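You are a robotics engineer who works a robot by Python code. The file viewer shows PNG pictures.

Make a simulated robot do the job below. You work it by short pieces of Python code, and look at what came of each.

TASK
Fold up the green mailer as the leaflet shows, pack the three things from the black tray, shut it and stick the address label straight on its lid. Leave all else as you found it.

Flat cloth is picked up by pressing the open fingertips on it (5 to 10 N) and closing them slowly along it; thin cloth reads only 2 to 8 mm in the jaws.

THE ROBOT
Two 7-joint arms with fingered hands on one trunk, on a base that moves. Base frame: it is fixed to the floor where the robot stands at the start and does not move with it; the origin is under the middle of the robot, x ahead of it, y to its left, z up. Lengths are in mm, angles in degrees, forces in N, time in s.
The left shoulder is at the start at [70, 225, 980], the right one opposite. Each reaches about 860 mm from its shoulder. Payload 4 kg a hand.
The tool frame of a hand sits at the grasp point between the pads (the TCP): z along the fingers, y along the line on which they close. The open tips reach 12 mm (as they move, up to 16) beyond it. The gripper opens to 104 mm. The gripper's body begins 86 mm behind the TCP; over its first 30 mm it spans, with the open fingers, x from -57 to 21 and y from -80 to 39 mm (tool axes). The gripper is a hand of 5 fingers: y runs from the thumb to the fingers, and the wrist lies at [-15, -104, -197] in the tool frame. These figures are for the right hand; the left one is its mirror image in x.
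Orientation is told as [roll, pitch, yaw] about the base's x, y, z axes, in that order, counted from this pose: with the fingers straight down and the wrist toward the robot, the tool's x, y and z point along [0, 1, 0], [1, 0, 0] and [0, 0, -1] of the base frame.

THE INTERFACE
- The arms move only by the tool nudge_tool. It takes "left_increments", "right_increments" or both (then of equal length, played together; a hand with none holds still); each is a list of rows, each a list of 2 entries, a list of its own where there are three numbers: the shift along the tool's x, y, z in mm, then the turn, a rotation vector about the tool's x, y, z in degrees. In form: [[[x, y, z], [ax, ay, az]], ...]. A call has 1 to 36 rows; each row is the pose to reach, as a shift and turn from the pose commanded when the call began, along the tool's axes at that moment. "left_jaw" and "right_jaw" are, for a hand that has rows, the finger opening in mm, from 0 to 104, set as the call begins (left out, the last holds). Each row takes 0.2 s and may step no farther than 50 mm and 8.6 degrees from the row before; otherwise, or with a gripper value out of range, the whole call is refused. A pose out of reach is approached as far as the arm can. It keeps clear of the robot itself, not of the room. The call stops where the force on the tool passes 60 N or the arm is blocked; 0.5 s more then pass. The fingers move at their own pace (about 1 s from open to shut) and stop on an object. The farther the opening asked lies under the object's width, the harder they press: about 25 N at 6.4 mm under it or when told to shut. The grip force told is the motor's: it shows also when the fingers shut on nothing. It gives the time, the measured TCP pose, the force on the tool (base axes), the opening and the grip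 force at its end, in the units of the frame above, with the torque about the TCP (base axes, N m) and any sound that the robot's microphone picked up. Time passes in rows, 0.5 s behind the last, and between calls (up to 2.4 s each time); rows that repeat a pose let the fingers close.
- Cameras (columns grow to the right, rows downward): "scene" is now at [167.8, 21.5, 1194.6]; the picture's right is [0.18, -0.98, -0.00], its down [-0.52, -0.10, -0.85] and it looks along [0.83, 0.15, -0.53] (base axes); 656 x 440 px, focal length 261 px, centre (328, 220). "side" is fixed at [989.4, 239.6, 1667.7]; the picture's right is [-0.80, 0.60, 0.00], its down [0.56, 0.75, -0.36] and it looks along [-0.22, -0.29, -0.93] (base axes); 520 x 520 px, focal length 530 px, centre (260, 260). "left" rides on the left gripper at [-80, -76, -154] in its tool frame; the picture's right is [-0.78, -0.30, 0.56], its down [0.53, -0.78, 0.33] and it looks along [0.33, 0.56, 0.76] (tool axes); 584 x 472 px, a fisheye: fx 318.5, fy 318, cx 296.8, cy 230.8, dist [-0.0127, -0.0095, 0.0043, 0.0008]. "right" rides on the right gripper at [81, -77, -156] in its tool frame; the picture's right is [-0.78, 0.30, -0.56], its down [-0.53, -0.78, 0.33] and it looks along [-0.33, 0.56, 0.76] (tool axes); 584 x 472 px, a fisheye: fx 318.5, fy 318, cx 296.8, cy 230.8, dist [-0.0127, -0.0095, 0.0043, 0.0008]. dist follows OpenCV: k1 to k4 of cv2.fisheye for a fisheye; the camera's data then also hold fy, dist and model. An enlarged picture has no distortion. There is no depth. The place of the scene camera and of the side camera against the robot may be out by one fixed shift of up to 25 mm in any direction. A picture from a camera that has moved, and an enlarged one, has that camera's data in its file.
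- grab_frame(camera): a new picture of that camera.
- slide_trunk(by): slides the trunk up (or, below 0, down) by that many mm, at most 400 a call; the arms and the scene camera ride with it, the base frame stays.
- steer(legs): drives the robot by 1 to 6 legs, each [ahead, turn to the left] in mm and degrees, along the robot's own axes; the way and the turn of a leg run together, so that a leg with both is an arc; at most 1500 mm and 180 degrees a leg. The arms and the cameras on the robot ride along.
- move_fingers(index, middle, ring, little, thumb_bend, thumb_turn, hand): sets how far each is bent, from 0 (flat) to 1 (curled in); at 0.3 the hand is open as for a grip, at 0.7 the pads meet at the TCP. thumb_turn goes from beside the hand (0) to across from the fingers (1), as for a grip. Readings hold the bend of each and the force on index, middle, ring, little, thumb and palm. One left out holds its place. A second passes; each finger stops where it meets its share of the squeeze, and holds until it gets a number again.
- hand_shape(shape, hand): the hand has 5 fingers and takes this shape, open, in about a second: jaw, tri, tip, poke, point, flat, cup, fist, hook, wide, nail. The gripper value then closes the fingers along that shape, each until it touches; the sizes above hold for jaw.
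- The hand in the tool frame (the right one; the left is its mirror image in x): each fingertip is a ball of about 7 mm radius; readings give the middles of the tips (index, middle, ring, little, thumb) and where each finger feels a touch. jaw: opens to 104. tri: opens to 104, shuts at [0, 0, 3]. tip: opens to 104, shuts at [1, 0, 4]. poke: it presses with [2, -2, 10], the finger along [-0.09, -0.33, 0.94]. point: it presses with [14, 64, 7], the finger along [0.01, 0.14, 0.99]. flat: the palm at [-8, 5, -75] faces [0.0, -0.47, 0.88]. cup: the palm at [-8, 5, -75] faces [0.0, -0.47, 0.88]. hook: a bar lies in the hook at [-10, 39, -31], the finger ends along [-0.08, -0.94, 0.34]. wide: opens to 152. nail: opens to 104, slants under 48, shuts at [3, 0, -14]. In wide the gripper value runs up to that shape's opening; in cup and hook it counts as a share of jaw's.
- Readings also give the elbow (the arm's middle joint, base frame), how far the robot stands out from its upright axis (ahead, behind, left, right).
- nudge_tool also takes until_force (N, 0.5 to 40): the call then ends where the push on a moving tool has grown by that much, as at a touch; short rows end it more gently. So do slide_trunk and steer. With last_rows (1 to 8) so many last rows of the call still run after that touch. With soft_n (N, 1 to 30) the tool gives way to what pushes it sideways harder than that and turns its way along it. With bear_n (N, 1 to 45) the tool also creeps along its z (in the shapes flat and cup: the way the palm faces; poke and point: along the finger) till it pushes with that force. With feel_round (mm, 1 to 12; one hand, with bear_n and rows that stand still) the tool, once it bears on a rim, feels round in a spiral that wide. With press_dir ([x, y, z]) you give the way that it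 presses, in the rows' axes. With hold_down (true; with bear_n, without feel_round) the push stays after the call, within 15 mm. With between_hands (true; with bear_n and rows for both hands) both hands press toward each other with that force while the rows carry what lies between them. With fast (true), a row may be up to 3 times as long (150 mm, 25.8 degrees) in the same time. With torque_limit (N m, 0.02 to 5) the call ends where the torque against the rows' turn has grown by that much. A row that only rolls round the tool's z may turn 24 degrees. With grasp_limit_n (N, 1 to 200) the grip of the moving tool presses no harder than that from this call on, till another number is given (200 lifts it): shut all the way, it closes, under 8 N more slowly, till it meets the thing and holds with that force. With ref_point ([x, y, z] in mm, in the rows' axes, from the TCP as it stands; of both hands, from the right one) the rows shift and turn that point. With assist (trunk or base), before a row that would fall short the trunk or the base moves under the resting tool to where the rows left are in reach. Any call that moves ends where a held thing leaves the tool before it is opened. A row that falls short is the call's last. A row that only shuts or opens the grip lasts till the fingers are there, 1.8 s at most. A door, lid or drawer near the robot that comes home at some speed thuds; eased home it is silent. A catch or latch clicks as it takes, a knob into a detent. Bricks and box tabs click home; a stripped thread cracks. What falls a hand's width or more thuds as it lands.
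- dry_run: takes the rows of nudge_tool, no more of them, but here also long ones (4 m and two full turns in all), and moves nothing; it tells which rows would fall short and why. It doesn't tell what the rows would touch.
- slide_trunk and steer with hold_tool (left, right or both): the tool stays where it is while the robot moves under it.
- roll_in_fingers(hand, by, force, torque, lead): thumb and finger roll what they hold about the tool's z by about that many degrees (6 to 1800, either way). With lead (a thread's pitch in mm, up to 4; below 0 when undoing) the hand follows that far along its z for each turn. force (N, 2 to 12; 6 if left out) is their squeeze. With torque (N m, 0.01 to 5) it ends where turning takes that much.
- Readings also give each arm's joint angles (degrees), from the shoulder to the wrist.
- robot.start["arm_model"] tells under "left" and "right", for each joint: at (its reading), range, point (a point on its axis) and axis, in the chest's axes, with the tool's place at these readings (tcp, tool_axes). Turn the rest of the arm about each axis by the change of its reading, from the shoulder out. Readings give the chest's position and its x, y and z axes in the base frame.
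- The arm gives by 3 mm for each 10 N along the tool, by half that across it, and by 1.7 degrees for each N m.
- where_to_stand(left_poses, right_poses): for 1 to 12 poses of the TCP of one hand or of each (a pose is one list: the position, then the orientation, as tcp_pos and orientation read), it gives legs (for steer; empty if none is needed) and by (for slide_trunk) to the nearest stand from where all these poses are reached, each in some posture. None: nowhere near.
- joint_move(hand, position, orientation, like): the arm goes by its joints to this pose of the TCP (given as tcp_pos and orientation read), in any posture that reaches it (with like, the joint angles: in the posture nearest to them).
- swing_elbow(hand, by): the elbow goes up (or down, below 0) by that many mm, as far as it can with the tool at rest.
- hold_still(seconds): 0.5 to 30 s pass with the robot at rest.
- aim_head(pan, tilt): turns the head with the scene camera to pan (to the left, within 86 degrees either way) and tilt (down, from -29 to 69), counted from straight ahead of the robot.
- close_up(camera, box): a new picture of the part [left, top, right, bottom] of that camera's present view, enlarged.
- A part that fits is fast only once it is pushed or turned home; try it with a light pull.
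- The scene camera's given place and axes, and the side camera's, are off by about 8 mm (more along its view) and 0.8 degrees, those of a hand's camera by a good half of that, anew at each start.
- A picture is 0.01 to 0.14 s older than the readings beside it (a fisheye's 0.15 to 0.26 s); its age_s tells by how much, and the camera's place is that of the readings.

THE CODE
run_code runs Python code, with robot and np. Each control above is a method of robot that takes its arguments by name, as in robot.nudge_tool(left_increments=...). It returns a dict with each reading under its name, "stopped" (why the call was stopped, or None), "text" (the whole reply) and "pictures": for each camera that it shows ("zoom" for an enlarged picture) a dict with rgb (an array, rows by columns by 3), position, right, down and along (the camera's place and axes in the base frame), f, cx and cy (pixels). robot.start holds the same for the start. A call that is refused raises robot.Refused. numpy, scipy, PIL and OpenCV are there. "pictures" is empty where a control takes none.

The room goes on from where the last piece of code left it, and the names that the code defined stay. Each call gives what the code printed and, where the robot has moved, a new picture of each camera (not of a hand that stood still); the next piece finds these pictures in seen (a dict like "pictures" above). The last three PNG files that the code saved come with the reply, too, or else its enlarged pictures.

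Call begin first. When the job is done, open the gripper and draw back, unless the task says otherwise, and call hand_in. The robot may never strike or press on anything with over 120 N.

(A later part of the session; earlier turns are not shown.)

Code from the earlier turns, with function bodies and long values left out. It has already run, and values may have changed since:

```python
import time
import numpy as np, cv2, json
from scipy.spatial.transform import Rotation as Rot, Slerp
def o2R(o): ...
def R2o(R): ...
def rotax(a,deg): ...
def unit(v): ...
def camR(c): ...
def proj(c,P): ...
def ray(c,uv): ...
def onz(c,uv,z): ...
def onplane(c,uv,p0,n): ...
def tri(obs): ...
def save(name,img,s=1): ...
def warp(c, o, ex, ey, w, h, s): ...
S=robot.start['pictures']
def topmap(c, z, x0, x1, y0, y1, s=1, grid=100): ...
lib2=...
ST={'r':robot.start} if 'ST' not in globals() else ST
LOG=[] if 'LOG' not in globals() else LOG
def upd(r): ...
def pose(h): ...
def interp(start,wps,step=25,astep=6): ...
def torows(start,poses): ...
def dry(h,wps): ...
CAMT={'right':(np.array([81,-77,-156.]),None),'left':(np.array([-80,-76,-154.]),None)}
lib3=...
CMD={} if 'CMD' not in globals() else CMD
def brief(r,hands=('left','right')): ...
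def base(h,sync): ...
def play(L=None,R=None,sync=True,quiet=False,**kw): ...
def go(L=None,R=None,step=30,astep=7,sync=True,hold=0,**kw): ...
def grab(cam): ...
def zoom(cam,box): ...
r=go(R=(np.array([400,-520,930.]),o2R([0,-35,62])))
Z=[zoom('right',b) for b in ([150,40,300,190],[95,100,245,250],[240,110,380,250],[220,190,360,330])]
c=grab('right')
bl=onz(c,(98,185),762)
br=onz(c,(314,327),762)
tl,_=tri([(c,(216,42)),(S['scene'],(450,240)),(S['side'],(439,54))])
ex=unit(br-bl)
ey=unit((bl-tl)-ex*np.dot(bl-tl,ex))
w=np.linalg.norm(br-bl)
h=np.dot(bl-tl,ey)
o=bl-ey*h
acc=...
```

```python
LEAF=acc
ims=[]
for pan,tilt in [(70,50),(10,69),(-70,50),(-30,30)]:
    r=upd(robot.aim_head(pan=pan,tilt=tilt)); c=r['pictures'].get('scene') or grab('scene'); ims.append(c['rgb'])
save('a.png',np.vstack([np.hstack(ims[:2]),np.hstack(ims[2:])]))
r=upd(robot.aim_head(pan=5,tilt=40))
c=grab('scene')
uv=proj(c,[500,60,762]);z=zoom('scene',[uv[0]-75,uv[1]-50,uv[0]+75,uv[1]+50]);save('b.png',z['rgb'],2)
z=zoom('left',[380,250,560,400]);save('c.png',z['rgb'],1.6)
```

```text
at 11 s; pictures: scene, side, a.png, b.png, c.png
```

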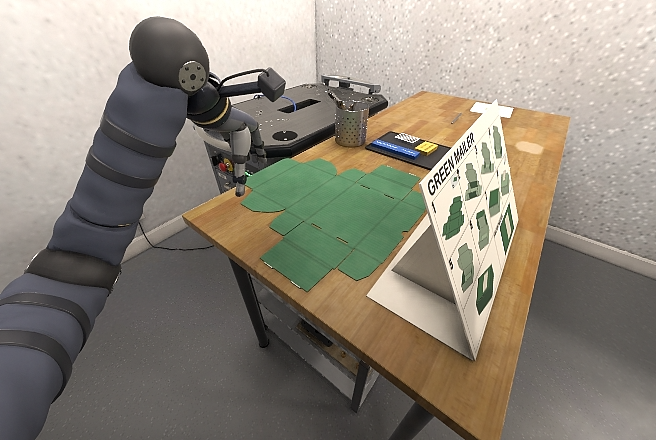

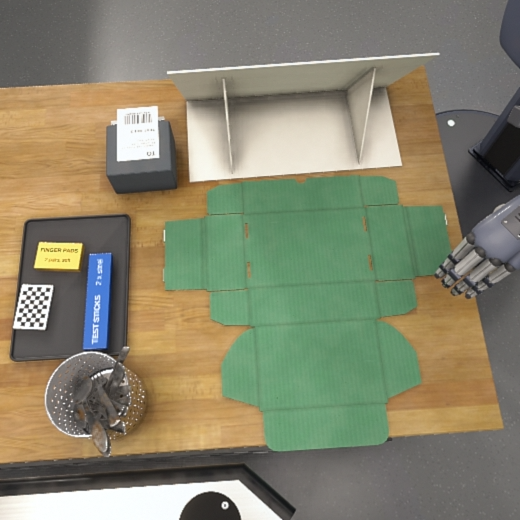

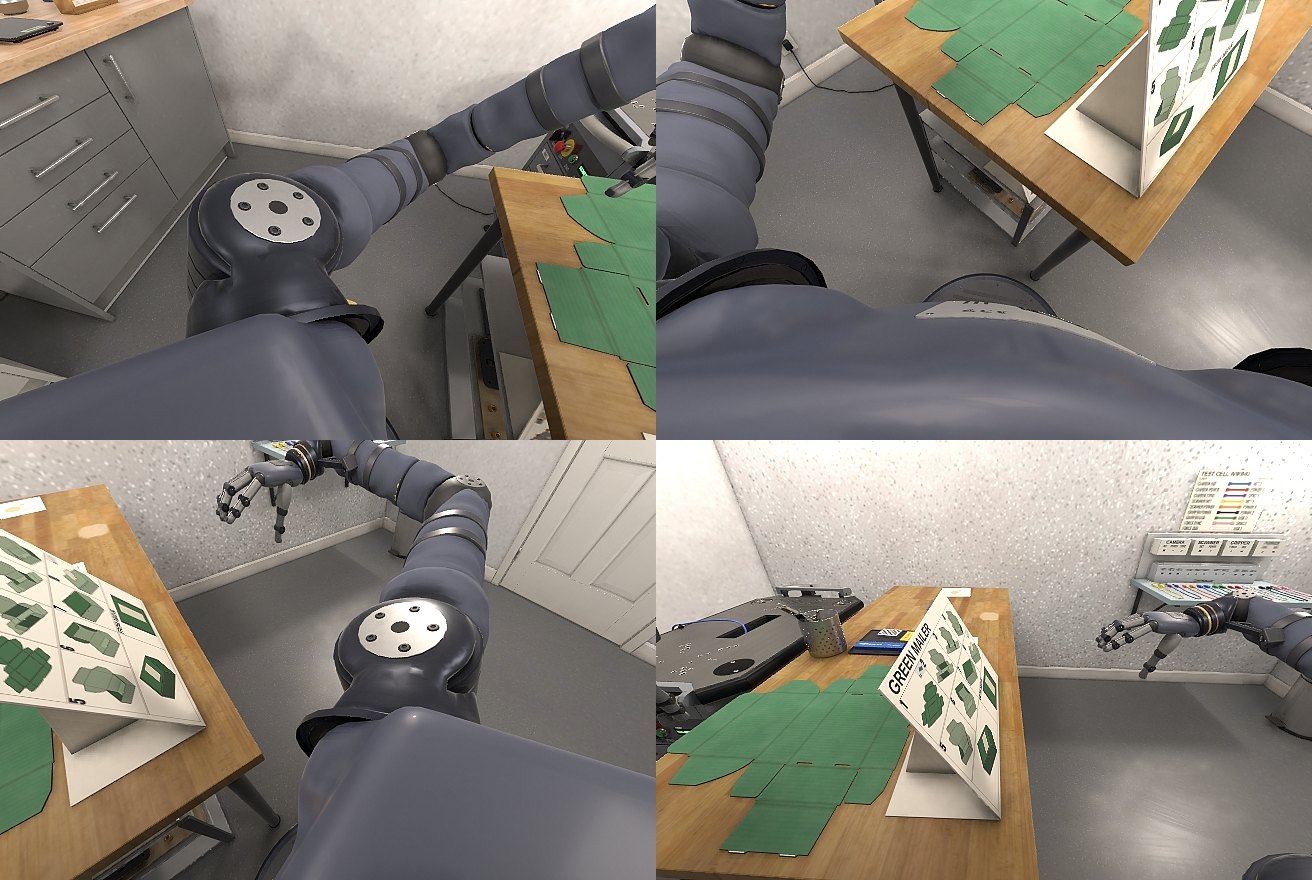

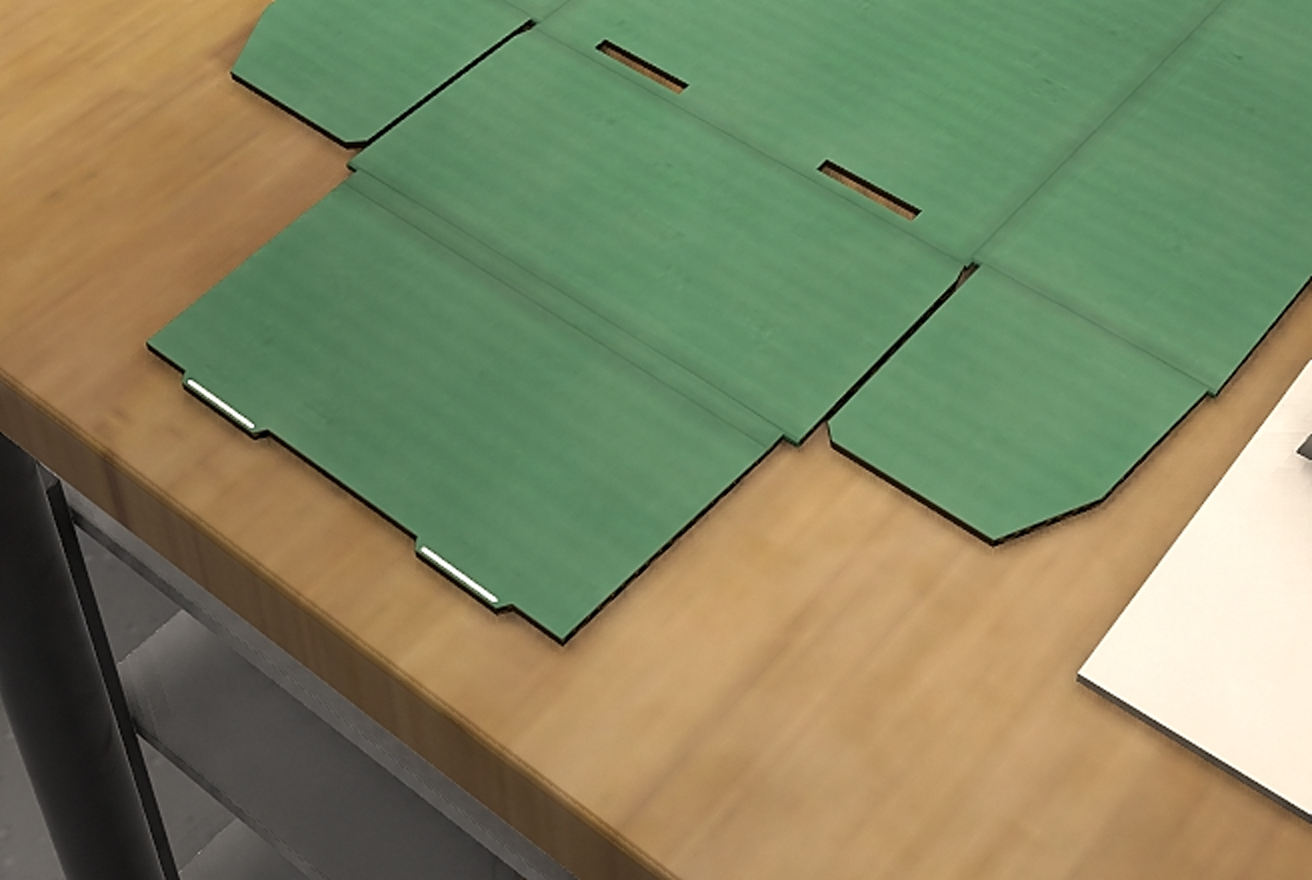

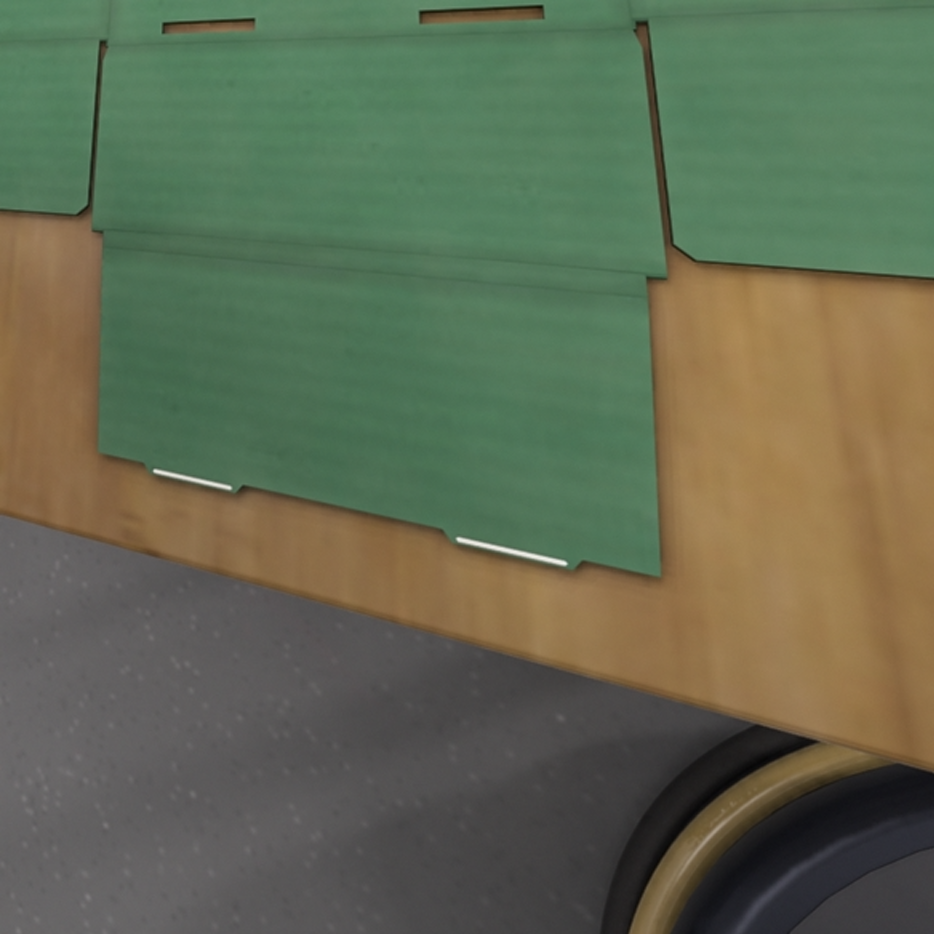

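```python
th=np.radians(-33.4);eX=np.array([np.cos(th),np.sin(th),0]);eY=np.array([-np.sin(th),np.cos(th),0]);eZ=np.array([0,0,1.])
TO=np.array([227,-189,0.]);TR=np.array([eX,eY,eZ]).T
def toT(p): return (np.array(p,float)-TO)@TR
def frT(p): return TO+np.array(p,float)@TR.T
C={}
for pan,tilt in [(70,50),(10,69)]:
    r=upd(robot.aim_head(pan=pan,tilt=tilt)); C[pan]=r['pictures'].get('scene') or grab('scene')
for nm,uv in [('cab1',(110,318)),('cab2',(232,157)),('wall',(330,167)),('leg',(430,314)),('rack',(447,318))]: print(nm,toT(onz(C[70],uv,0)))
for nm,uv in [('leg',(376,277)),('leg2',(282,190)),('rack',(361,244))]: print(nm,toT(onz(C[10],uv,0)))
for nm,uv in [('corner',(474,258)),('corner2',(182,26))]: print(nm,toT(onz(C[10],uv,760)))
print('robot',toT([0,0,0]))
for uv in [(437,112),(455,110),(480,115)]: print('base',onz(S['side'],uv,300),onz(S['side'],uv,150))
print('leaflet',toT(bl),toT(br),toT(tl))
r=upd(robot.aim_head(pan=0,tilt=40))
```

```text
cab1 [-1307.    335.2     0. ]
cab2 [-1320.7  1531.7     0. ]
wall [-598.2 1584.2    0. ]
leg [ 69.3 679.1   0. ]
rack [142.1 678.1   0. ]
leg [68.4 79.8  0. ]
leg2 [ 77.3 680.7   0. ]
rack [135.3 222.5   0. ]
corner [  5.6  12.7 760. ]
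corner2 [ 12.6 743.3 760. ]
robot [-293.6   32.8    0. ]
base [ -65.4 -252.7  300. ] [-181.  -306.7  150. ]
base [-115.4 -224.6  300. ] [-236.6 -275.5  150. ]
base [-164.3 -164.7  300. ] [-290.8 -209.1  150. ]
leaflet [ 97.1  46.1 762. ] [501.7  66.4 762. ] [  88.7  203.5 1022.1]
at 16 s; pictures: scene, side
```

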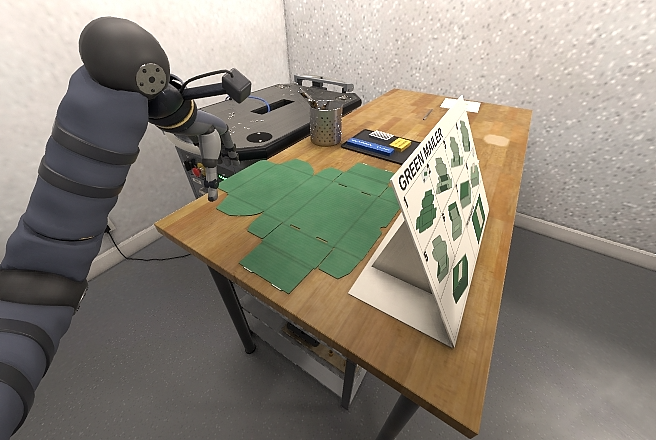

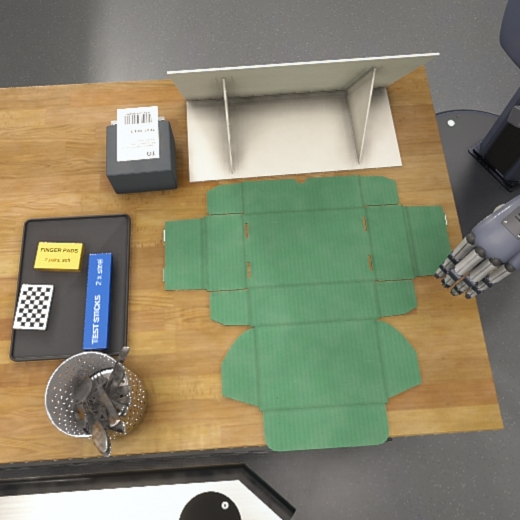

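```python
r=upd(robot.slide_trunk(by=300));brief(r)
r=go(L=(np.array([430,230,1180.]),o2R([0,0,0])),R=(np.array([430,-300,1180.]),o2R([0,0,0])))
print(r['left_elbow'],r['right_elbow'],r['left_joint angles'],r['right_joint angles'],r['stands out'],r['chest position'])
```

```text
t=19.9 stop=None
 l p=[567.6, 203.3, 1228.4] o=[0.0, 0.1, 0.0] F=[-0.4, 0.0, 0.2] T=[-0.01, 0.0, 0.01] w=103.7 g=0.1 ff=[0.0, 0.0, 0.1, 0.0, 0.1, 0.0]
 r p=[402.0, -520.4, 1228.4] o=[0.0, -35.1, 62.2] F=[0.9, 0.4, 0.6] T=[0.01, 0.0, 0.0] w=103.7 g=0.1 ff=[0.1, 0.0, 0.0, 0.0, 0.0, 0.0]
t=23.2 stop=None
 l p=[429.5, 231.4, 1179.3] o=[0.0, 0.1, 0.0] F=[0.0, 0.4, -0.4] T=[0.01, -0.04, 0.01] w=103.7 g=0.1 ff=[0.0, 0.0, 0.1, 0.0, 0.0, 0.0]
 r p=[430.8, -299.7, 1180.5] o=[0.0, -0.1, -0.2] F=[-0.6, -0.2, 0.4] T=[0.03, 0.02, -0.01] w=103.7 g=0.0 ff=[0.0, 0.0, 0.0, 0.0, 0.1, 0.1]
  > left joints allow a turn about the tool's z of: [230.0, -120.0]
  > right joints allow a turn about the tool's z of: [120.0, -220.0]
[239.2, 503.6, 1229.2] [93.3, -494.1, 1469.8] [67.1, 60.0, -40.3, 136.9, 67.6, -104.3, 61.7] [-0.5, 124.9, 7.1, 133.9, 86.9, -46.3, 59.3] [507.0, 270.0, 579.0, 576.0] [0.1, -1.0, 1280.3]
at 23 s; pictures: scene, right, left, side
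```

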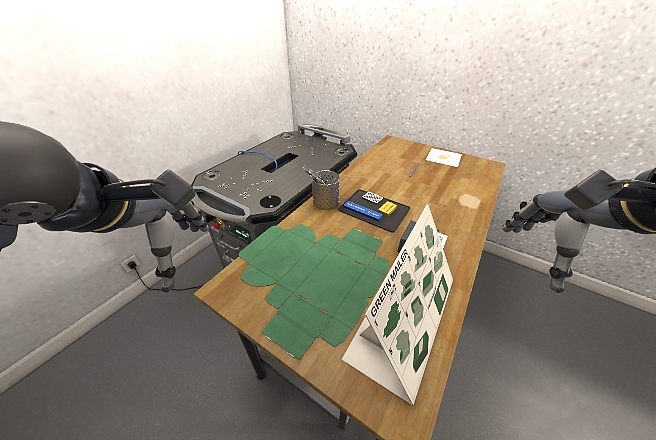

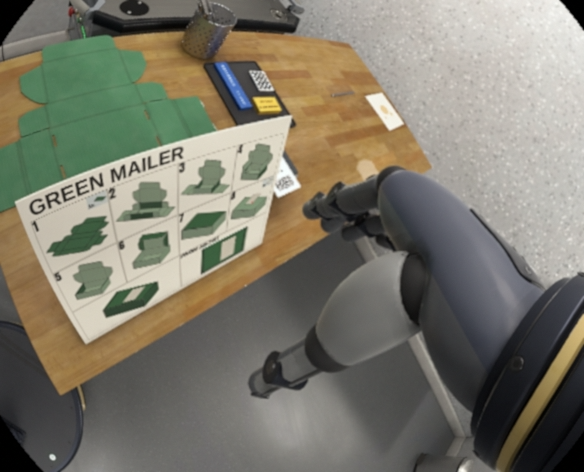

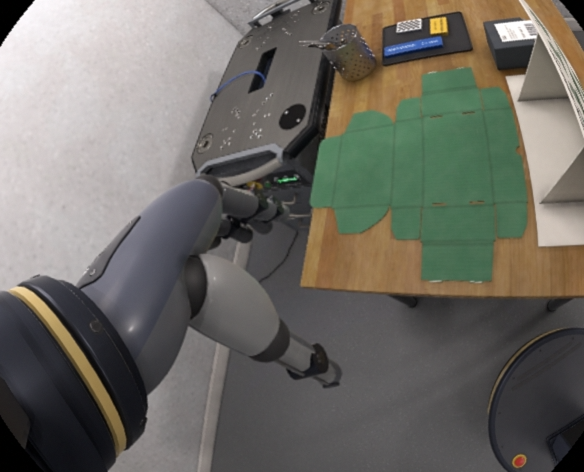

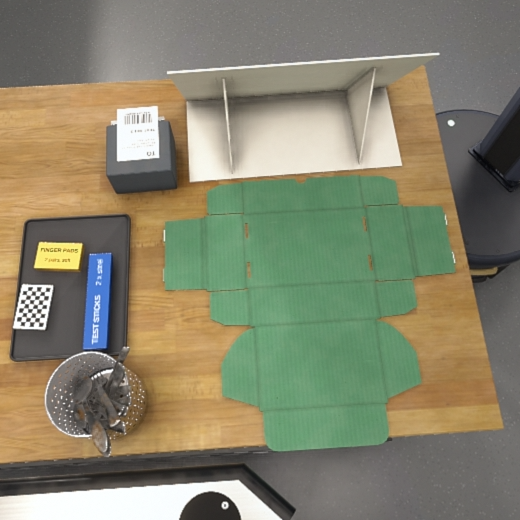

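```python
r=upd(robot.steer(legs=[[0,56.8],[430,0],[0,-90]]));brief(r)
print(r['robot x, y, heading'],toT(list(r['robot x, y, heading'][:2])+[0]),r['chest position'])
r=upd(robot.aim_head(pan=0,tilt=55))
```

```text
t=32.1 stop=None
 l p=[723.8, 317.2, 1177.6] o=[0.0, 0.1, -32.9] F=[0.2, 0.0, -0.4] T=[-0.01, 0.0, 0.02] w=103.7 g=0.0 ff=[0.1, 0.0, 0.0, 0.1, 0.1, 0.0]
 r p=[437.2, -129.4, 1180.7] o=[0.0, 0.1, -32.9] F=[-0.4, -0.1, 0.1] T=[0.01, 0.02, -0.01] w=103.7 g=0.2 ff=[0.1, 0.0, 0.0, 0.0, 0.1, 0.1]
[237.8, 356.2, -32.8] [-291.1  461.1    0. ] [238.0, 354.1, 1281.0]
at 33 s; pictures: scene, right, left, side
```

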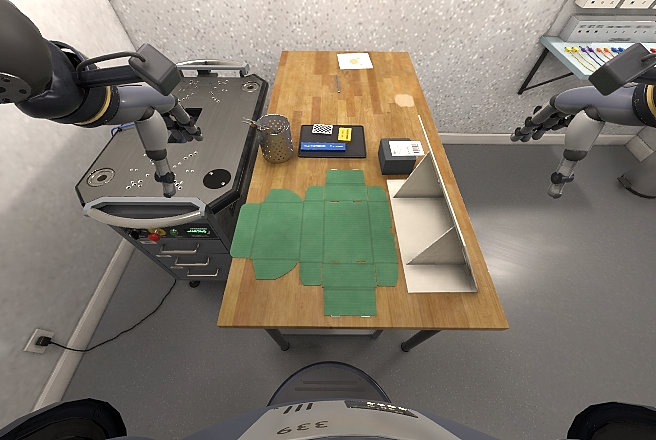

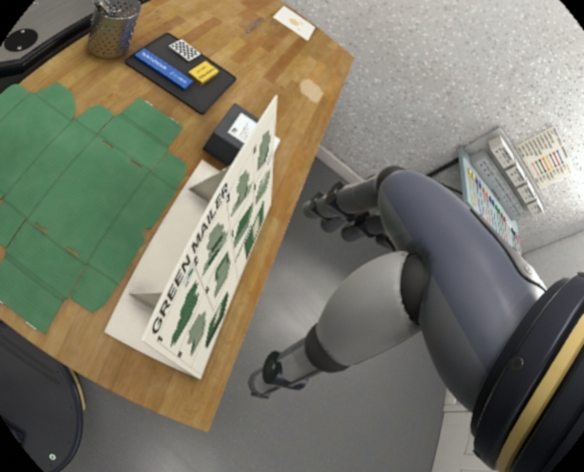

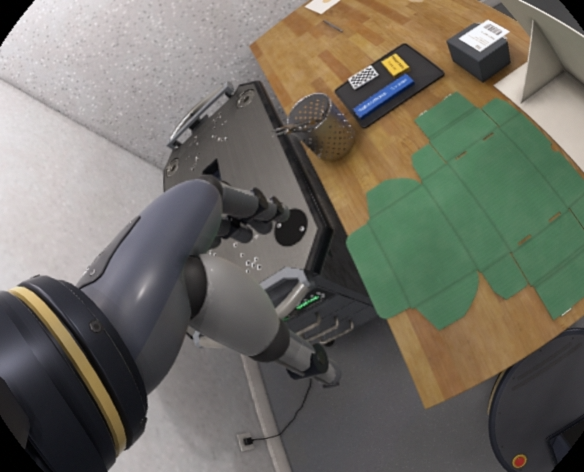

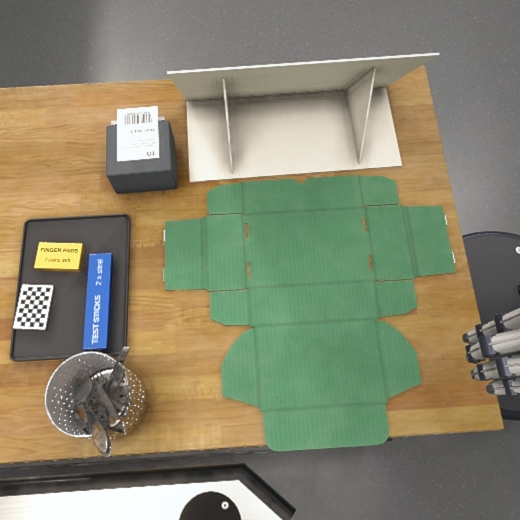

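```python
lib4 = r'''
def pose(h):
    r=ST['r'];return toT(r[h+'_tcp_pos']),TR.T@o2R(r[h+'_orientation'])
CORR={} if 'CORR' not in globals() else CORR
def camT(c,name):
    d=dict(c);d['name']=name
    d['raw_p']=toT(c['position']);d['raw_R']=TR.T@camR(c)
    # frame of the un-zoomed camera
    d['baseR']=d['raw_R']
    return fixcam(d)
def fixcam(d):
    p,R=d['raw_p'].copy(),d['raw_R'].copy()
    k=CORR.get(d['name'])
    if k is not None:
        B=d['baseR']
        p=p+B@k[:3]; R=B@Rot.from_rotvec(np.radians(k[3:6])).as_matrix()@B.T@R
        if len(k)>6: p=p+k[6:9]
    d['position']=p;d['right'],d['down'],d['along']=R.T
    return d
def grab(cam):
    r=robot.grab_frame(camera=cam);return camT(list(r['pictures'].values())[0],cam)
def zoom(cam,box,full=None):
    if full is None: full=grab(cam)
    r=robot.close_up(camera=cam,box=[int(round(b)) for b in box]);d=camT(list(r['pictures'].values())[0],cam)
    d['baseR']=full['raw_R'];return fixcam(d)
def zoomat(cam,P,size,full=None):
    if full is None: full=grab(cam)
    H,W=full['rgb'].shape[:2]
    uv=proj(full,P);d=np.linalg.norm(np.array(P)-full['position']);s=max(size/d*full['f']/2,8)
    sx=s*(W/H if cam=='scene' else 1)
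    b=[max(0,uv[0]-sx),max(0,uv[1]-s),min(W,uv[0]+sx),min(H,uv[1]+s)]
    return zoom(cam,b,full)
def vT(v): return np.array(v,float)@TR
def tips(h):
    p,R=pose(h);return p+np.array(ST['r'][h+'_fingertips'])@R.T
def brief(r,hands=('left','right')):
    upd(r)
    s='t=%.1f stop=%s'%(r.get('time_s',-1),r.get('stopped'))
    for h in hands:
        p,R=pose(h)
        s+='\n %s p=%s o=%s F=%s T=%s w=%s g=%s ff=%s q=%s el=%s'%(h[0],p,R2o(R),vT(r[h+'_force']),np.round(vT(r[h+'_ft_torque']),2).tolist(),r[h+'_gripper_width'],r[h+'_grasp_force'],r[h+'_finger forces'],np.round(r[h+'_joint angles']).astype(int).tolist(),np.round(toT(r[h+'_elbow'])).astype(int).tolist())
    known=('time_s','left_tcp','left_ori','left_force','left_ft','left_gri','left_gra','left_sha','left_bend','left_finger f','left_fingert','left_joint a','left_elb','trunk travel','robot x','stands out','chest ','head pan','left joints allow')
    for ln in r['text'].split('\n'):
        if ln.strip() and not ln.replace('right','left',1).startswith(known): s+='\n  > '+ln
    print(s)
def topmap(cs,z,x0,x1,y0,y1,s=1,grid=100,lines=True):
    if isinstance(cs,dict): cs=[cs]
    acc=None
    for c in cs:
        im=warp(c,[x1,y1,z],[0,-1,0],[-1,0,0],y1-y0,x1-x0,s).copy()
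        if acc is None: acc=im
        else:
            m=cv2.erode((im.sum(2)>0).astype(np.uint8),np.ones((7,7)))>0;acc[m]=im[m]
    im=acc
    if grid:
        for x in range(int(np.ceil(x0/grid)*grid),int(x1),grid):
            v=int(round((x1-x)*s));cv2.line(im,(0,v),(im.shape[1] if lines else 12,v),(255,0,0),1);cv2.putText(im,str(x),(2,v-2),0,0.4,(255,255,0),1)
        for y in range(int(np.ceil(y0/grid)*grid),int(y1),grid):
            u=int(round((y1-y)*s));cv2.line(im,(u,0),(u,im.shape[0] if lines else 12),(255,0,0),1);cv2.putText(im,str(y),(u+2,12),0,0.4,(255,255,0),1)
    return im
'''
open('lib4.py','w').write(lib4)
exec(lib4);CMD.clear()
fs=grab('side')
ZS=[zoomat('side',[x,y,762],290,fs) for x in (90,300,510) for y in (320,500,680)]
save('a.png',topmap([fs]+ZS,762,0,600,220,780,2.2,50,False))
```

```text
at 33 s; pictures: a.png
```

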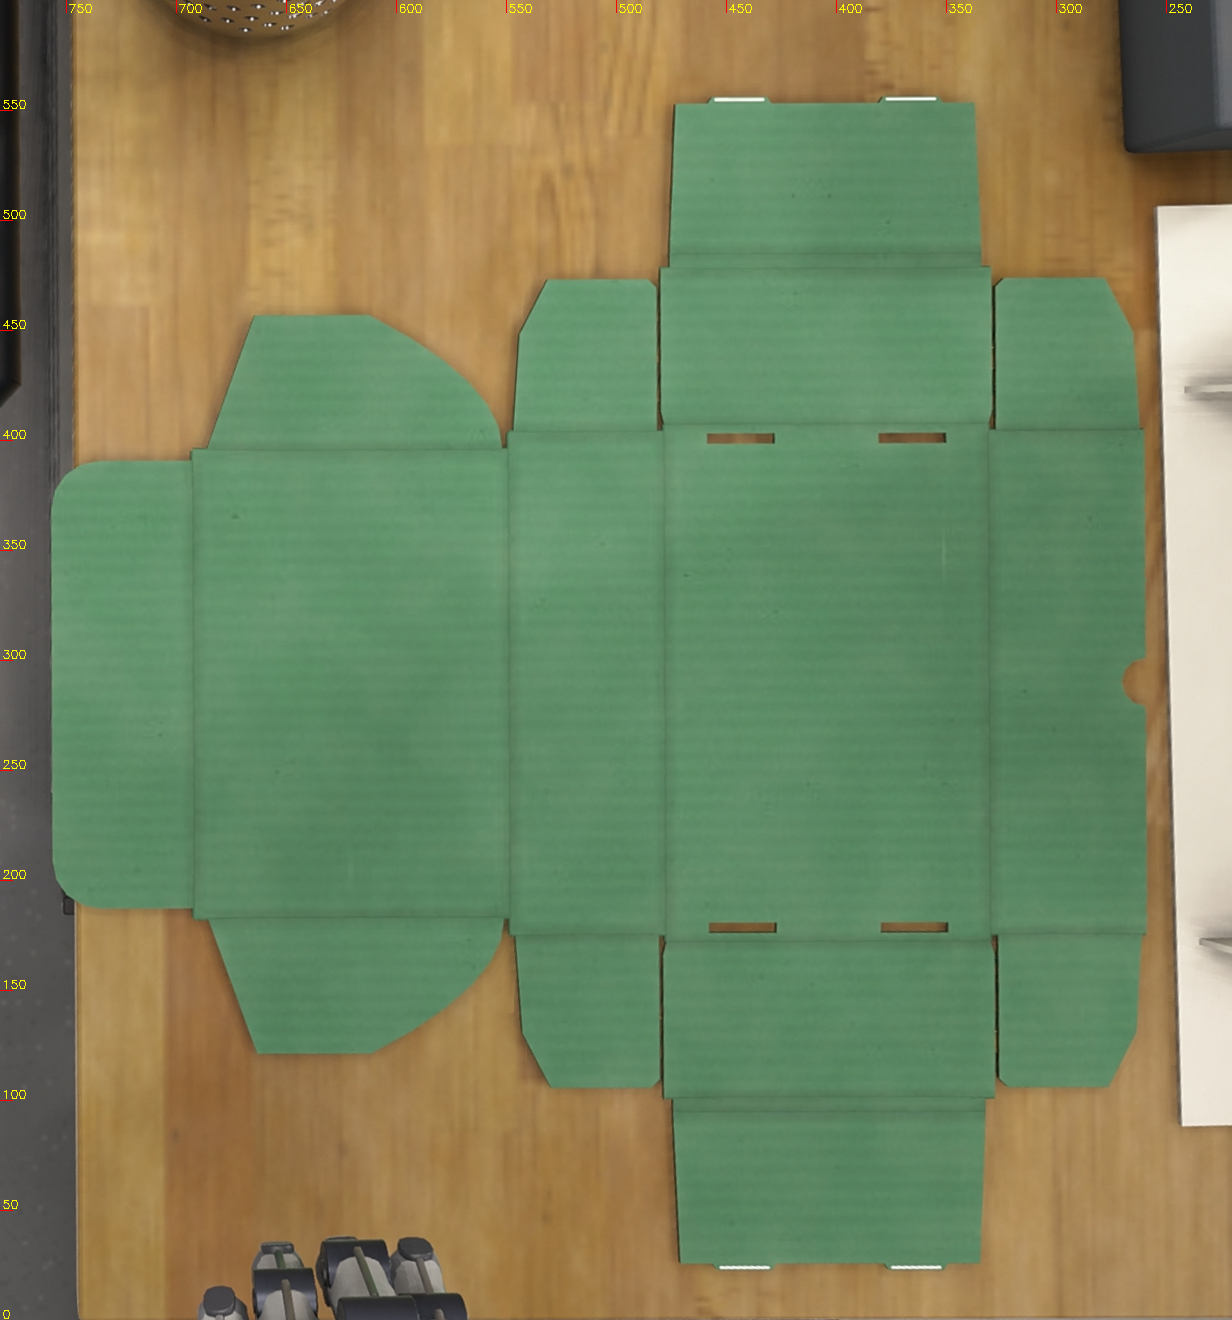

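```python
VIEWS=[]
def P(x,y,z,r=0,p=0,yw=0): return (np.array([x,y,z],float),o2R([r,p,yw]))
def snap(cams,pts,size=260):
    for cam in cams:
        f=grab(cam)
        for q in pts:
            uv=proj(f,q);H,W=f['rgb'].shape[:2]
            if 30<uv[0]<W-30 and 30<uv[1]<H-30:
                z=zoomat(cam,q,size,f);z['grp']=(cam,ST['r']['time_s']);z['ctr']=np.array(q,float);VIEWS.append(z)
PTS=[[130,400,760],[430,400,760],[130,620,760],[480,620,760],[290,520,760]]
snap(['scene','left','right','side'],PTS,300)
for L_,R_ in [(P(220,720,1050,0,10,0),P(230,300,1100,0,10,0)),(P(260,700,1000,0,0,-35),P(200,330,1120,0,0,35)),(P(150,740,950,0,-15,-20),P(120,360,1000,0,-15,20))]:
    r=go(L=L_,R=R_,hold=2)
    r=upd(robot.hold_still(seconds=0.5))
    snap(['left','right'],PTS,260)
r=upd(robot.aim_head(pan=10,tilt=65));r=upd(robot.hold_still(seconds=0.5));snap(['scene'],PTS,300)
print(len(VIEWS))
```

```text
t=35.7 stop=None
 l p=[ 218.6  717.8 1052.3] o=[ 0.1  9.9 -0.1] F=[0.7 0.6 0. ] T=[-0.03, -0.02, 0.04] w=103.7 g=0.0 ff=[0.0, 0.0, 0.0, 0.0, 0.0, 0.0] q=[55, 56, -50, 116, 56, -89, 48] el=[-53, 949, 1179]
 r p=[ 230.4  298.9 1101.2] o=[-0.1 10.  -0. ] F=[-0.7  0.6  0.5] T=[0.0, -0.02, 0.02] w=103.7 g=0.1 ff=[0.0, 0.0, 0.0, 0.1, 0.0, 0.0] q=[-50, 143, 46, 113, 85, -53, 75] el=[2, 54, 1444]
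  > left_mean force: [0.2, -0.19, -0.15]
  > right_mean force: [0.21, -0.09, -0.07]
t=38.1 stop=None
 l p=[263.1 701.  999.6] o=[ -0.2   0.1 -35.1] F=[0.5 0.5 0. ] T=[-0.03, 0.03, -0.01] w=103.7 g=0.0 ff=[0.0, 0.0, 0.1, 0.0, 0.1, 0.0] q=[49, 56, -50, 104, 67, -62, 4] el=[-65, 952, 1158]
 r p=[ 201.1  328.3 1118.5] o=[-0.2 -0.2 34.9] F=[-0.  -0.9  0.1] T=[-0.0, -0.01, 0.02] w=103.7 g=0.0 ff=[0.0, 0.0, 0.0, 0.1, 0.0, 0.0] q=[-49, 134, 47, 122, 81, -37, 45] el=[-28, 8, 1427]
  > left_mean force: [0.3, -0.29, -0.38]
  > right_mean force: [-0.04, 0.34, 0.16]
t=40.8 stop=None
 l p=[149.3 742.9 949. ] o=[  0.6 -15.  -20.3] F=[ 0.2 -0.6 -0.1] T=[-0.02, -0.02, 0.01] w=103.7 g=0.0 ff=[0.0, 0.0, 0.0, 0.0, 0.1, 0.0] q=[9, 81, -42, 129, 16, -31, 58] el=[-199, 1010, 1219]
 r p=[ 122.3  359.7 1007.4] o=[  0.5 -14.2  20.7] F=[ 0.5  0.3 -0.4] T=[0.01, -0.01, -0.05] w=103.7 g=0.0 ff=[0.0, 0.1, 0.0, 0.0, 0.1, 0.0] q=[-66, 146, 35, 143, 8, -65, 123] el=[49, 66, 1378]
  > right hand out of reach, approached as far as the arm can: row 5 (row 5: joint 1, 2, 4 at its end (1 is at the shoulder); short by 6.0 mm and 1.0 degrees)
49
at 43 s; pictures: scene, right, left, side, 116_zoom.png, 117_zoom.png, 118_zoom.png
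```

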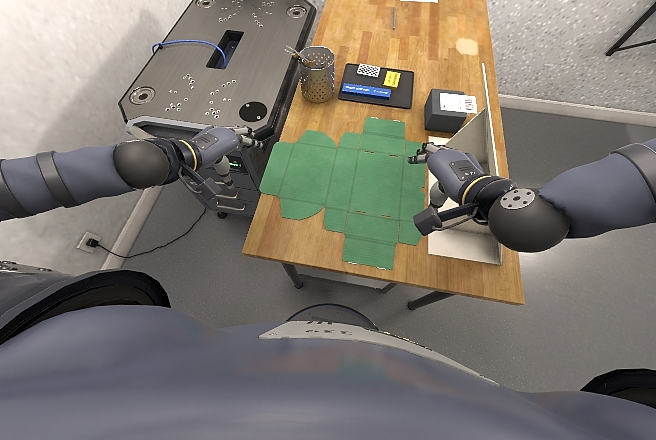

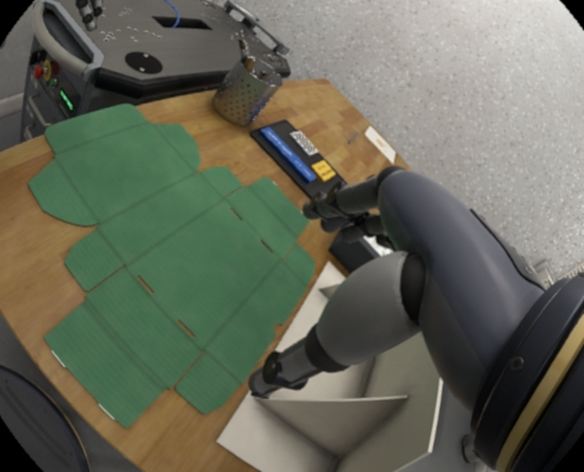

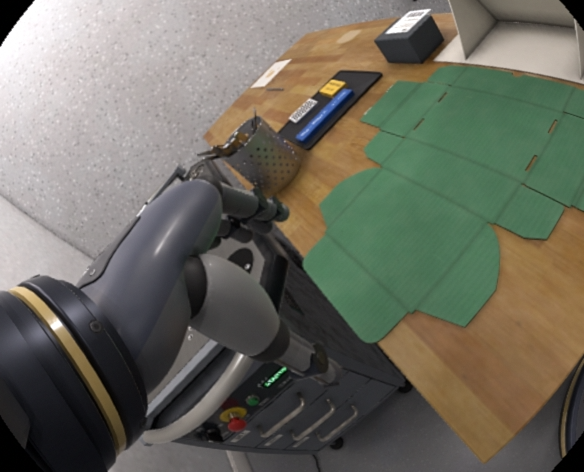

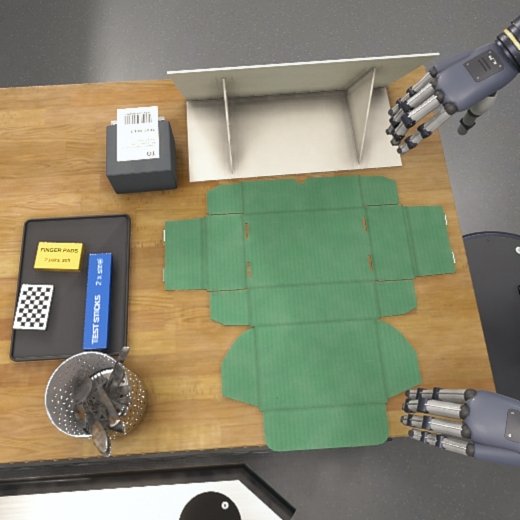

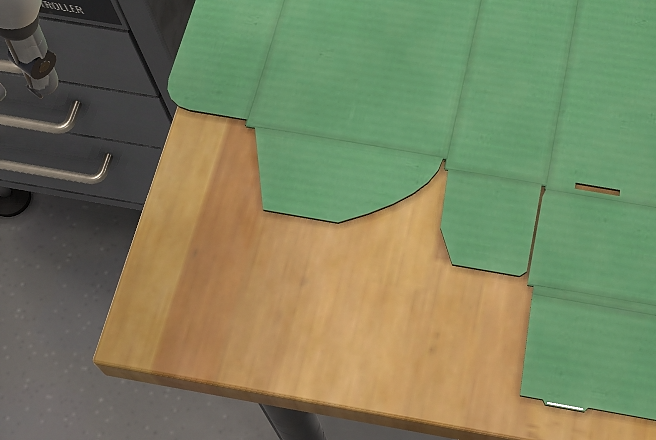

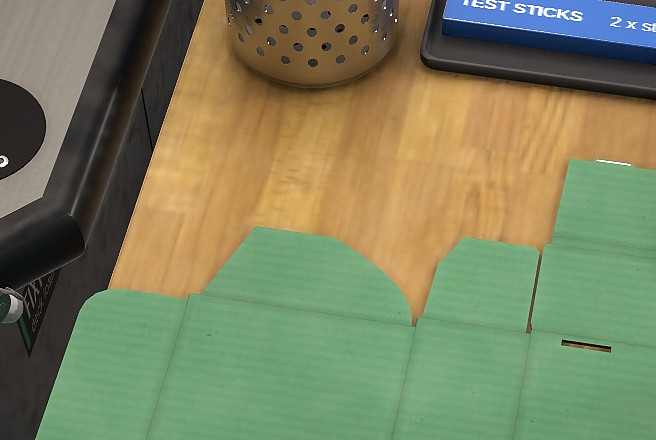

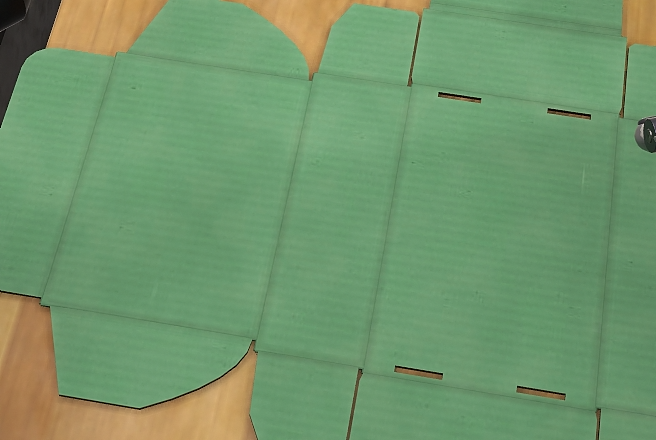

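```python
from scipy.optimize import least_squares
def green(im):
    f=im.astype(np.float32);g=(f[...,1]-np.maximum(f[...,0],f[...,2])*0.5-f[...,0]*0.5)/(f[...,1]+25)
    return np.clip(g/0.17,0,1)
pix={'nf_R':(980,1262),'nf_L':(680,1262),'ff_R':(974,103),'ff_L':(675,104),'earNR1':(1108,1086),'earNR2':(1005,1084),'earNL1':(551,1086),'earNL2':(655,1084),
'earFR1':(1105,278),'earFR2':(1000,282),'earFL1':(547,280),'earFL2':(652,283),'slN1':(742,927),'slN2':(914,927),'slF1':(741,438),'slF2':(912,437),'notch':(1130,681),
'dN1':(257,1052),'dN2':(374,1052),'dF1':(254,316),'dF2':(370,316),'lidN':(200,915),'lidF':(198,455),'lbN':(508,928),'lbF':(505,440),'tuckN':(65,895),'tuckF':(65,474),'tabN1':(744,1268),'tabN2':(916,1268),'tabF1':(739,99),'tabF2':(910,98),'fwN':(1144,934),'fwF':(1143,430)}
FE={k:np.array([600-v/2.2,780-u/2.2,762]) for k,(u,v) in pix.items()}
REF=green(topmap([fs]+ZS,762,-30,630,190,810,3,0))
def patch(c,Pc,half,s=3):
    return warp(c,Pc+np.array([half,half,0]),[0,-1,0],[-1,0,0],2*half,2*half,s)
def refpatch(k,half=20):
    p=FE[k];u=(810-p[1])*3;v=(630-p[0])*3
    M=np.array([[1,0,u-half*3],[0,1,v-half*3]],np.float32)
    return cv2.warpAffine(REF,M,(half*6,half*6),flags=cv2.INTER_LINEAR|cv2.WARP_INVERSE_MAP)
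def match(X3,search):
    obs=[]
    for i,c in enumerate(VIEWS):
        H,W=c['rgb'].shape[:2]
        for k,p in X3.items():
            uv=proj(c,p+np.array([[25,25,0],[25,-25,0],[-25,25,0],[-25,-25,0]]))
            if uv.min()<0 or uv[:,0].max()>W or uv[:,1].max()>H: continue
            im=green(patch(c,p,20+search));t=refpatch(k)
            m=cv2.matchTemplate(im,t,cv2.TM_CCOEFF_NORMED);_,mx,_,(a,b)=cv2.minMaxLoc(m)
            if mx<0.8 or a==0 or b==0 or a>=m.shape[1]-1 or b>=m.shape[0]-1: continue
            da=0.5*(m[b,a-1]-m[b,a+1])/(m[b,a-1]-2*m[b,a]+m[b,a+1]);db=0.5*(m[b-1,a]-m[b+1,a])/(m[b-1,a]-2*m[b,a]+m[b+1,a])
            q=p+np.array([search-(b+db)/3,search-(a+da)/3,0])
            obs.append((i,k,proj(c,q)))
    return obs
names=list(FE);grps=sorted(set(c['grp'] for c in VIEWS));print(grps)
def BA(obs,X3,x0=None):
    cams=['left','right','scene','side']
    def setc(x):
        for j,n in enumerate(cams): CORR[n]=x[j*6:j*6+6].copy()
        CORR['scene']=np.r_[CORR['scene'],x[24:27]]
        for c in VIEWS: fixcam(c)
    ng=len(grps)
    byv={}
    for i,k,uv in obs: byv.setdefault(i,[]).append((names.index(k),uv))
    def f(x):
        setc(x);Xp=x[27+ng*6:].reshape(-1,3);res=[]
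        for i,l in byv.items():
            c=dict(VIEWS[i]);g=x[27+grps.index(c['grp'])*6:][:6]
            Rg=Rot.from_rotvec(np.radians(g[3:])).as_matrix()
            c['position']=c['position']+g[:3]
            for kk in ('right','down','along'): c[kk]=Rg@c[kk]
            Pq=Xp[[a for a,b in l]];d=np.linalg.norm(Pq-c['position'],axis=1)[:,None]
            res.append(((proj(c,Pq)-np.array([b for a,b in l]))*d/c['f']/0.4).ravel())
        sig=np.r_[[4]*3,[.5]*3,[4]*3,[.5]*3,[7]*3,[.8]*3,[16]*3,[.8]*3,[14]*3,np.tile([.4,.4,.4,.06,.06,.06],ng)]
        res.append(x[:27+ng*6]/sig);res.append((Xp-np.array([FE[k] for k in names])).ravel()/60)
        return np.concatenate(res)
    if x0 is None: x0=np.r_[np.zeros(27+ng*6),np.array([X3[k] for k in names]).ravel()]
    s=least_squares(f,x0,loss='soft_l1',max_nfev=25);setc(s.x)
    print('rms',np.sqrt(np.mean(s.fun**2)),np.median(abs(s.fun)),len(obs))
    return s.x,dict(zip(names,s.x[27+ng*6:].reshape(-1,3)))
t0=time.time()
obs=match(FE,22);x,X3=BA(obs,FE)
print(time.time()-t0)
obs=match(X3,4);x,X3=BA(obs,X3,x)
for k in CORR: print(k,np.round(CORR[k],2).tolist())
for k in X3: print(k,X3[k],sum(o[1]==k for o in obs))
```

```text
[('left', 33.3), ('left', 36.2), ('left', 38.6), ('left', 41.3), ('right', 33.3), ('right', 36.2), ('right', 38.6), ('right', 41.3), ('scene', 33.3), ('scene', 43.0), ('side', 33.3)]
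rms 13.541655124205585 0.49745999609660685 303
56.69325089454651
rms 0.6392152120157222 0.1637993380769125 248
left [0.6, -0.54, -3.73, 1.25, 1.48, -1.0]
right [7.31, 3.53, 1.03, -0.22, 0.65, 0.42]
scene [-1.92, 0.45, -2.65, -0.4, 0.36, -0.31, -2.05, 2.04, 1.8]
side [0.89, -0.72, 1.18, -0.05, -0.05, 0.1]
nf_R [ 27.2 336.  762.8] 6
nf_L [ 27.  471.5 762.3] 4
ff_R [552.7 337.3 762.2] 7
ff_L [552.5 472.6 761.8] 8
earNR1 [106.9 278.  762.9] 6
earNR2 [107.8 324.4 762.5] 6
earNL1 [106.6 529.7 761.7] 8
earNL2 [107.6 482.7 761.8] 8
earFR1 [472.7 278.4 763.4] 7
earFR2 [472.3 325.7 761.7] 8
earFL1 [472.7 530.8 761.5] 13
earFL2 [471.1 483.3 761.6] 12
slN1 [178.8 443.  761.8] 13
slN2 [178.9 365.2 762.3] 8
slF1 [400.8 443.1 761.7] 14
slF2 [401.5 365.6 761.6] 9
notch [291.6 267.2 761.6] 3
dN1 [122.  663.1 761. ] 5
dN2 [121.9 610.4 761.3] 4
dF1 [456.6 663.9 760.8] 9
dF2 [456.4 611.2 760.9] 9
lidN [183.6 688.6 761. ] 6
lidF [393.  689.5 760.8] 8
lbN [178.2 549.3 761. ] 14
lbF [399.8 550.1 760.9] 14
tuckN [193.2 750.5 760.8] 3
tuckF [384.  750.4 761.7] 3
tabN1 [ 24.5 442.8 762.6] 6
tabN2 [ 24.6 365.  763. ] 6
tabF1 [554.8 443.8 761.9] 7
tabF2 [555.2 366.2 762. ] 6
fwN [175.6 260.8 761.7] 2
fwF [404.  261.2 762.9] 6
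at 43 s; pictures: none, as the robot has not moved
```

```python
ng=len(grps)
for j,g in enumerate(grps): print(g,np.round(x[27+6*j:33+6*j],2).tolist(),sum(VIEWS[o[0]]['grp']==g for o in obs))
for h in ['left','right']:
    p,R=pose(h);c=grab(h);print(h,R.T@(c['raw_p']-p),np.round(R.T@c['raw_R'],3).tolist())
ims=[]
for cam in ['left','right','scene','side']:
    c=grab(cam);im=cv2.resize(c['rgb'],None,fx=1.4,fy=1.4,interpolation=cv2.INTER_CUBIC)
    for k,p in X3.items():
        u=proj(c,p)*1.4;cv2.circle(im,(int(u[0]),int(u[1])),2,(255,0,0),-1)
    for h in ['left','right']:
        for t in tips(h):
            if np.dot(t-c['position'],c['along'])>10:
                u=proj(c,t)*1.4;cv2.circle(im,(int(u[0]),int(u[1])),3,(255,255,0),-1)
    ims.append(im)
save('a.png',np.hstack(ims[:2]));save('b.png',np.hstack([ims[2],ims[3][:ims[2].shape[0]]]))
```

```text
('left', 33.3) [-0.01, -0.0, 0.01, -0.0, 0.01, 0.0] 0
('left', 36.2) [-0.14, -0.17, -0.1, -0.04, 0.05, -0.02] 1
('left', 38.6) [-0.12, -0.31, 0.51, -0.18, 0.01, -0.02] 3
('left', 41.3) [-0.22, 0.22, 0.12, 0.08, -0.04, 0.13] 12
('right', 33.3) [0.19, 0.33, -0.08, 0.0, -0.01, -0.05] 33
('right', 36.2) [-0.17, -0.79, 0.23, 0.01, -0.03, 0.0] 32
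('right', 38.6) [-0.01, -0.03, 0.03, 0.0, -0.08, 0.0] 0
('right', 41.3) [1.4, -2.36, -0.06, -0.04, 0.02, 0.03] 34
('scene', 33.3) [-0.94, 0.13, 0.27, -0.03, -0.0, 0.02] 53
('scene', 43.0) [0.32, 0.11, -0.04, 0.02, 0.01, -0.03] 49
('side', 33.3) [-0.16, -0.17, -0.07, 0.0, -0.0, -0.0] 31
left [ -80.9  -76.5 -151.5] [[-0.776, 0.535, 0.334], [-0.295, -0.776, 0.557], [0.557, 0.334, 0.761]]
right [  80.9  -77.6 -156.5] [[-0.777, -0.535, -0.332], [0.297, -0.776, 0.557], [-0.555, 0.334, 0.762]]
at 43 s; pictures: a.png, b.png
```

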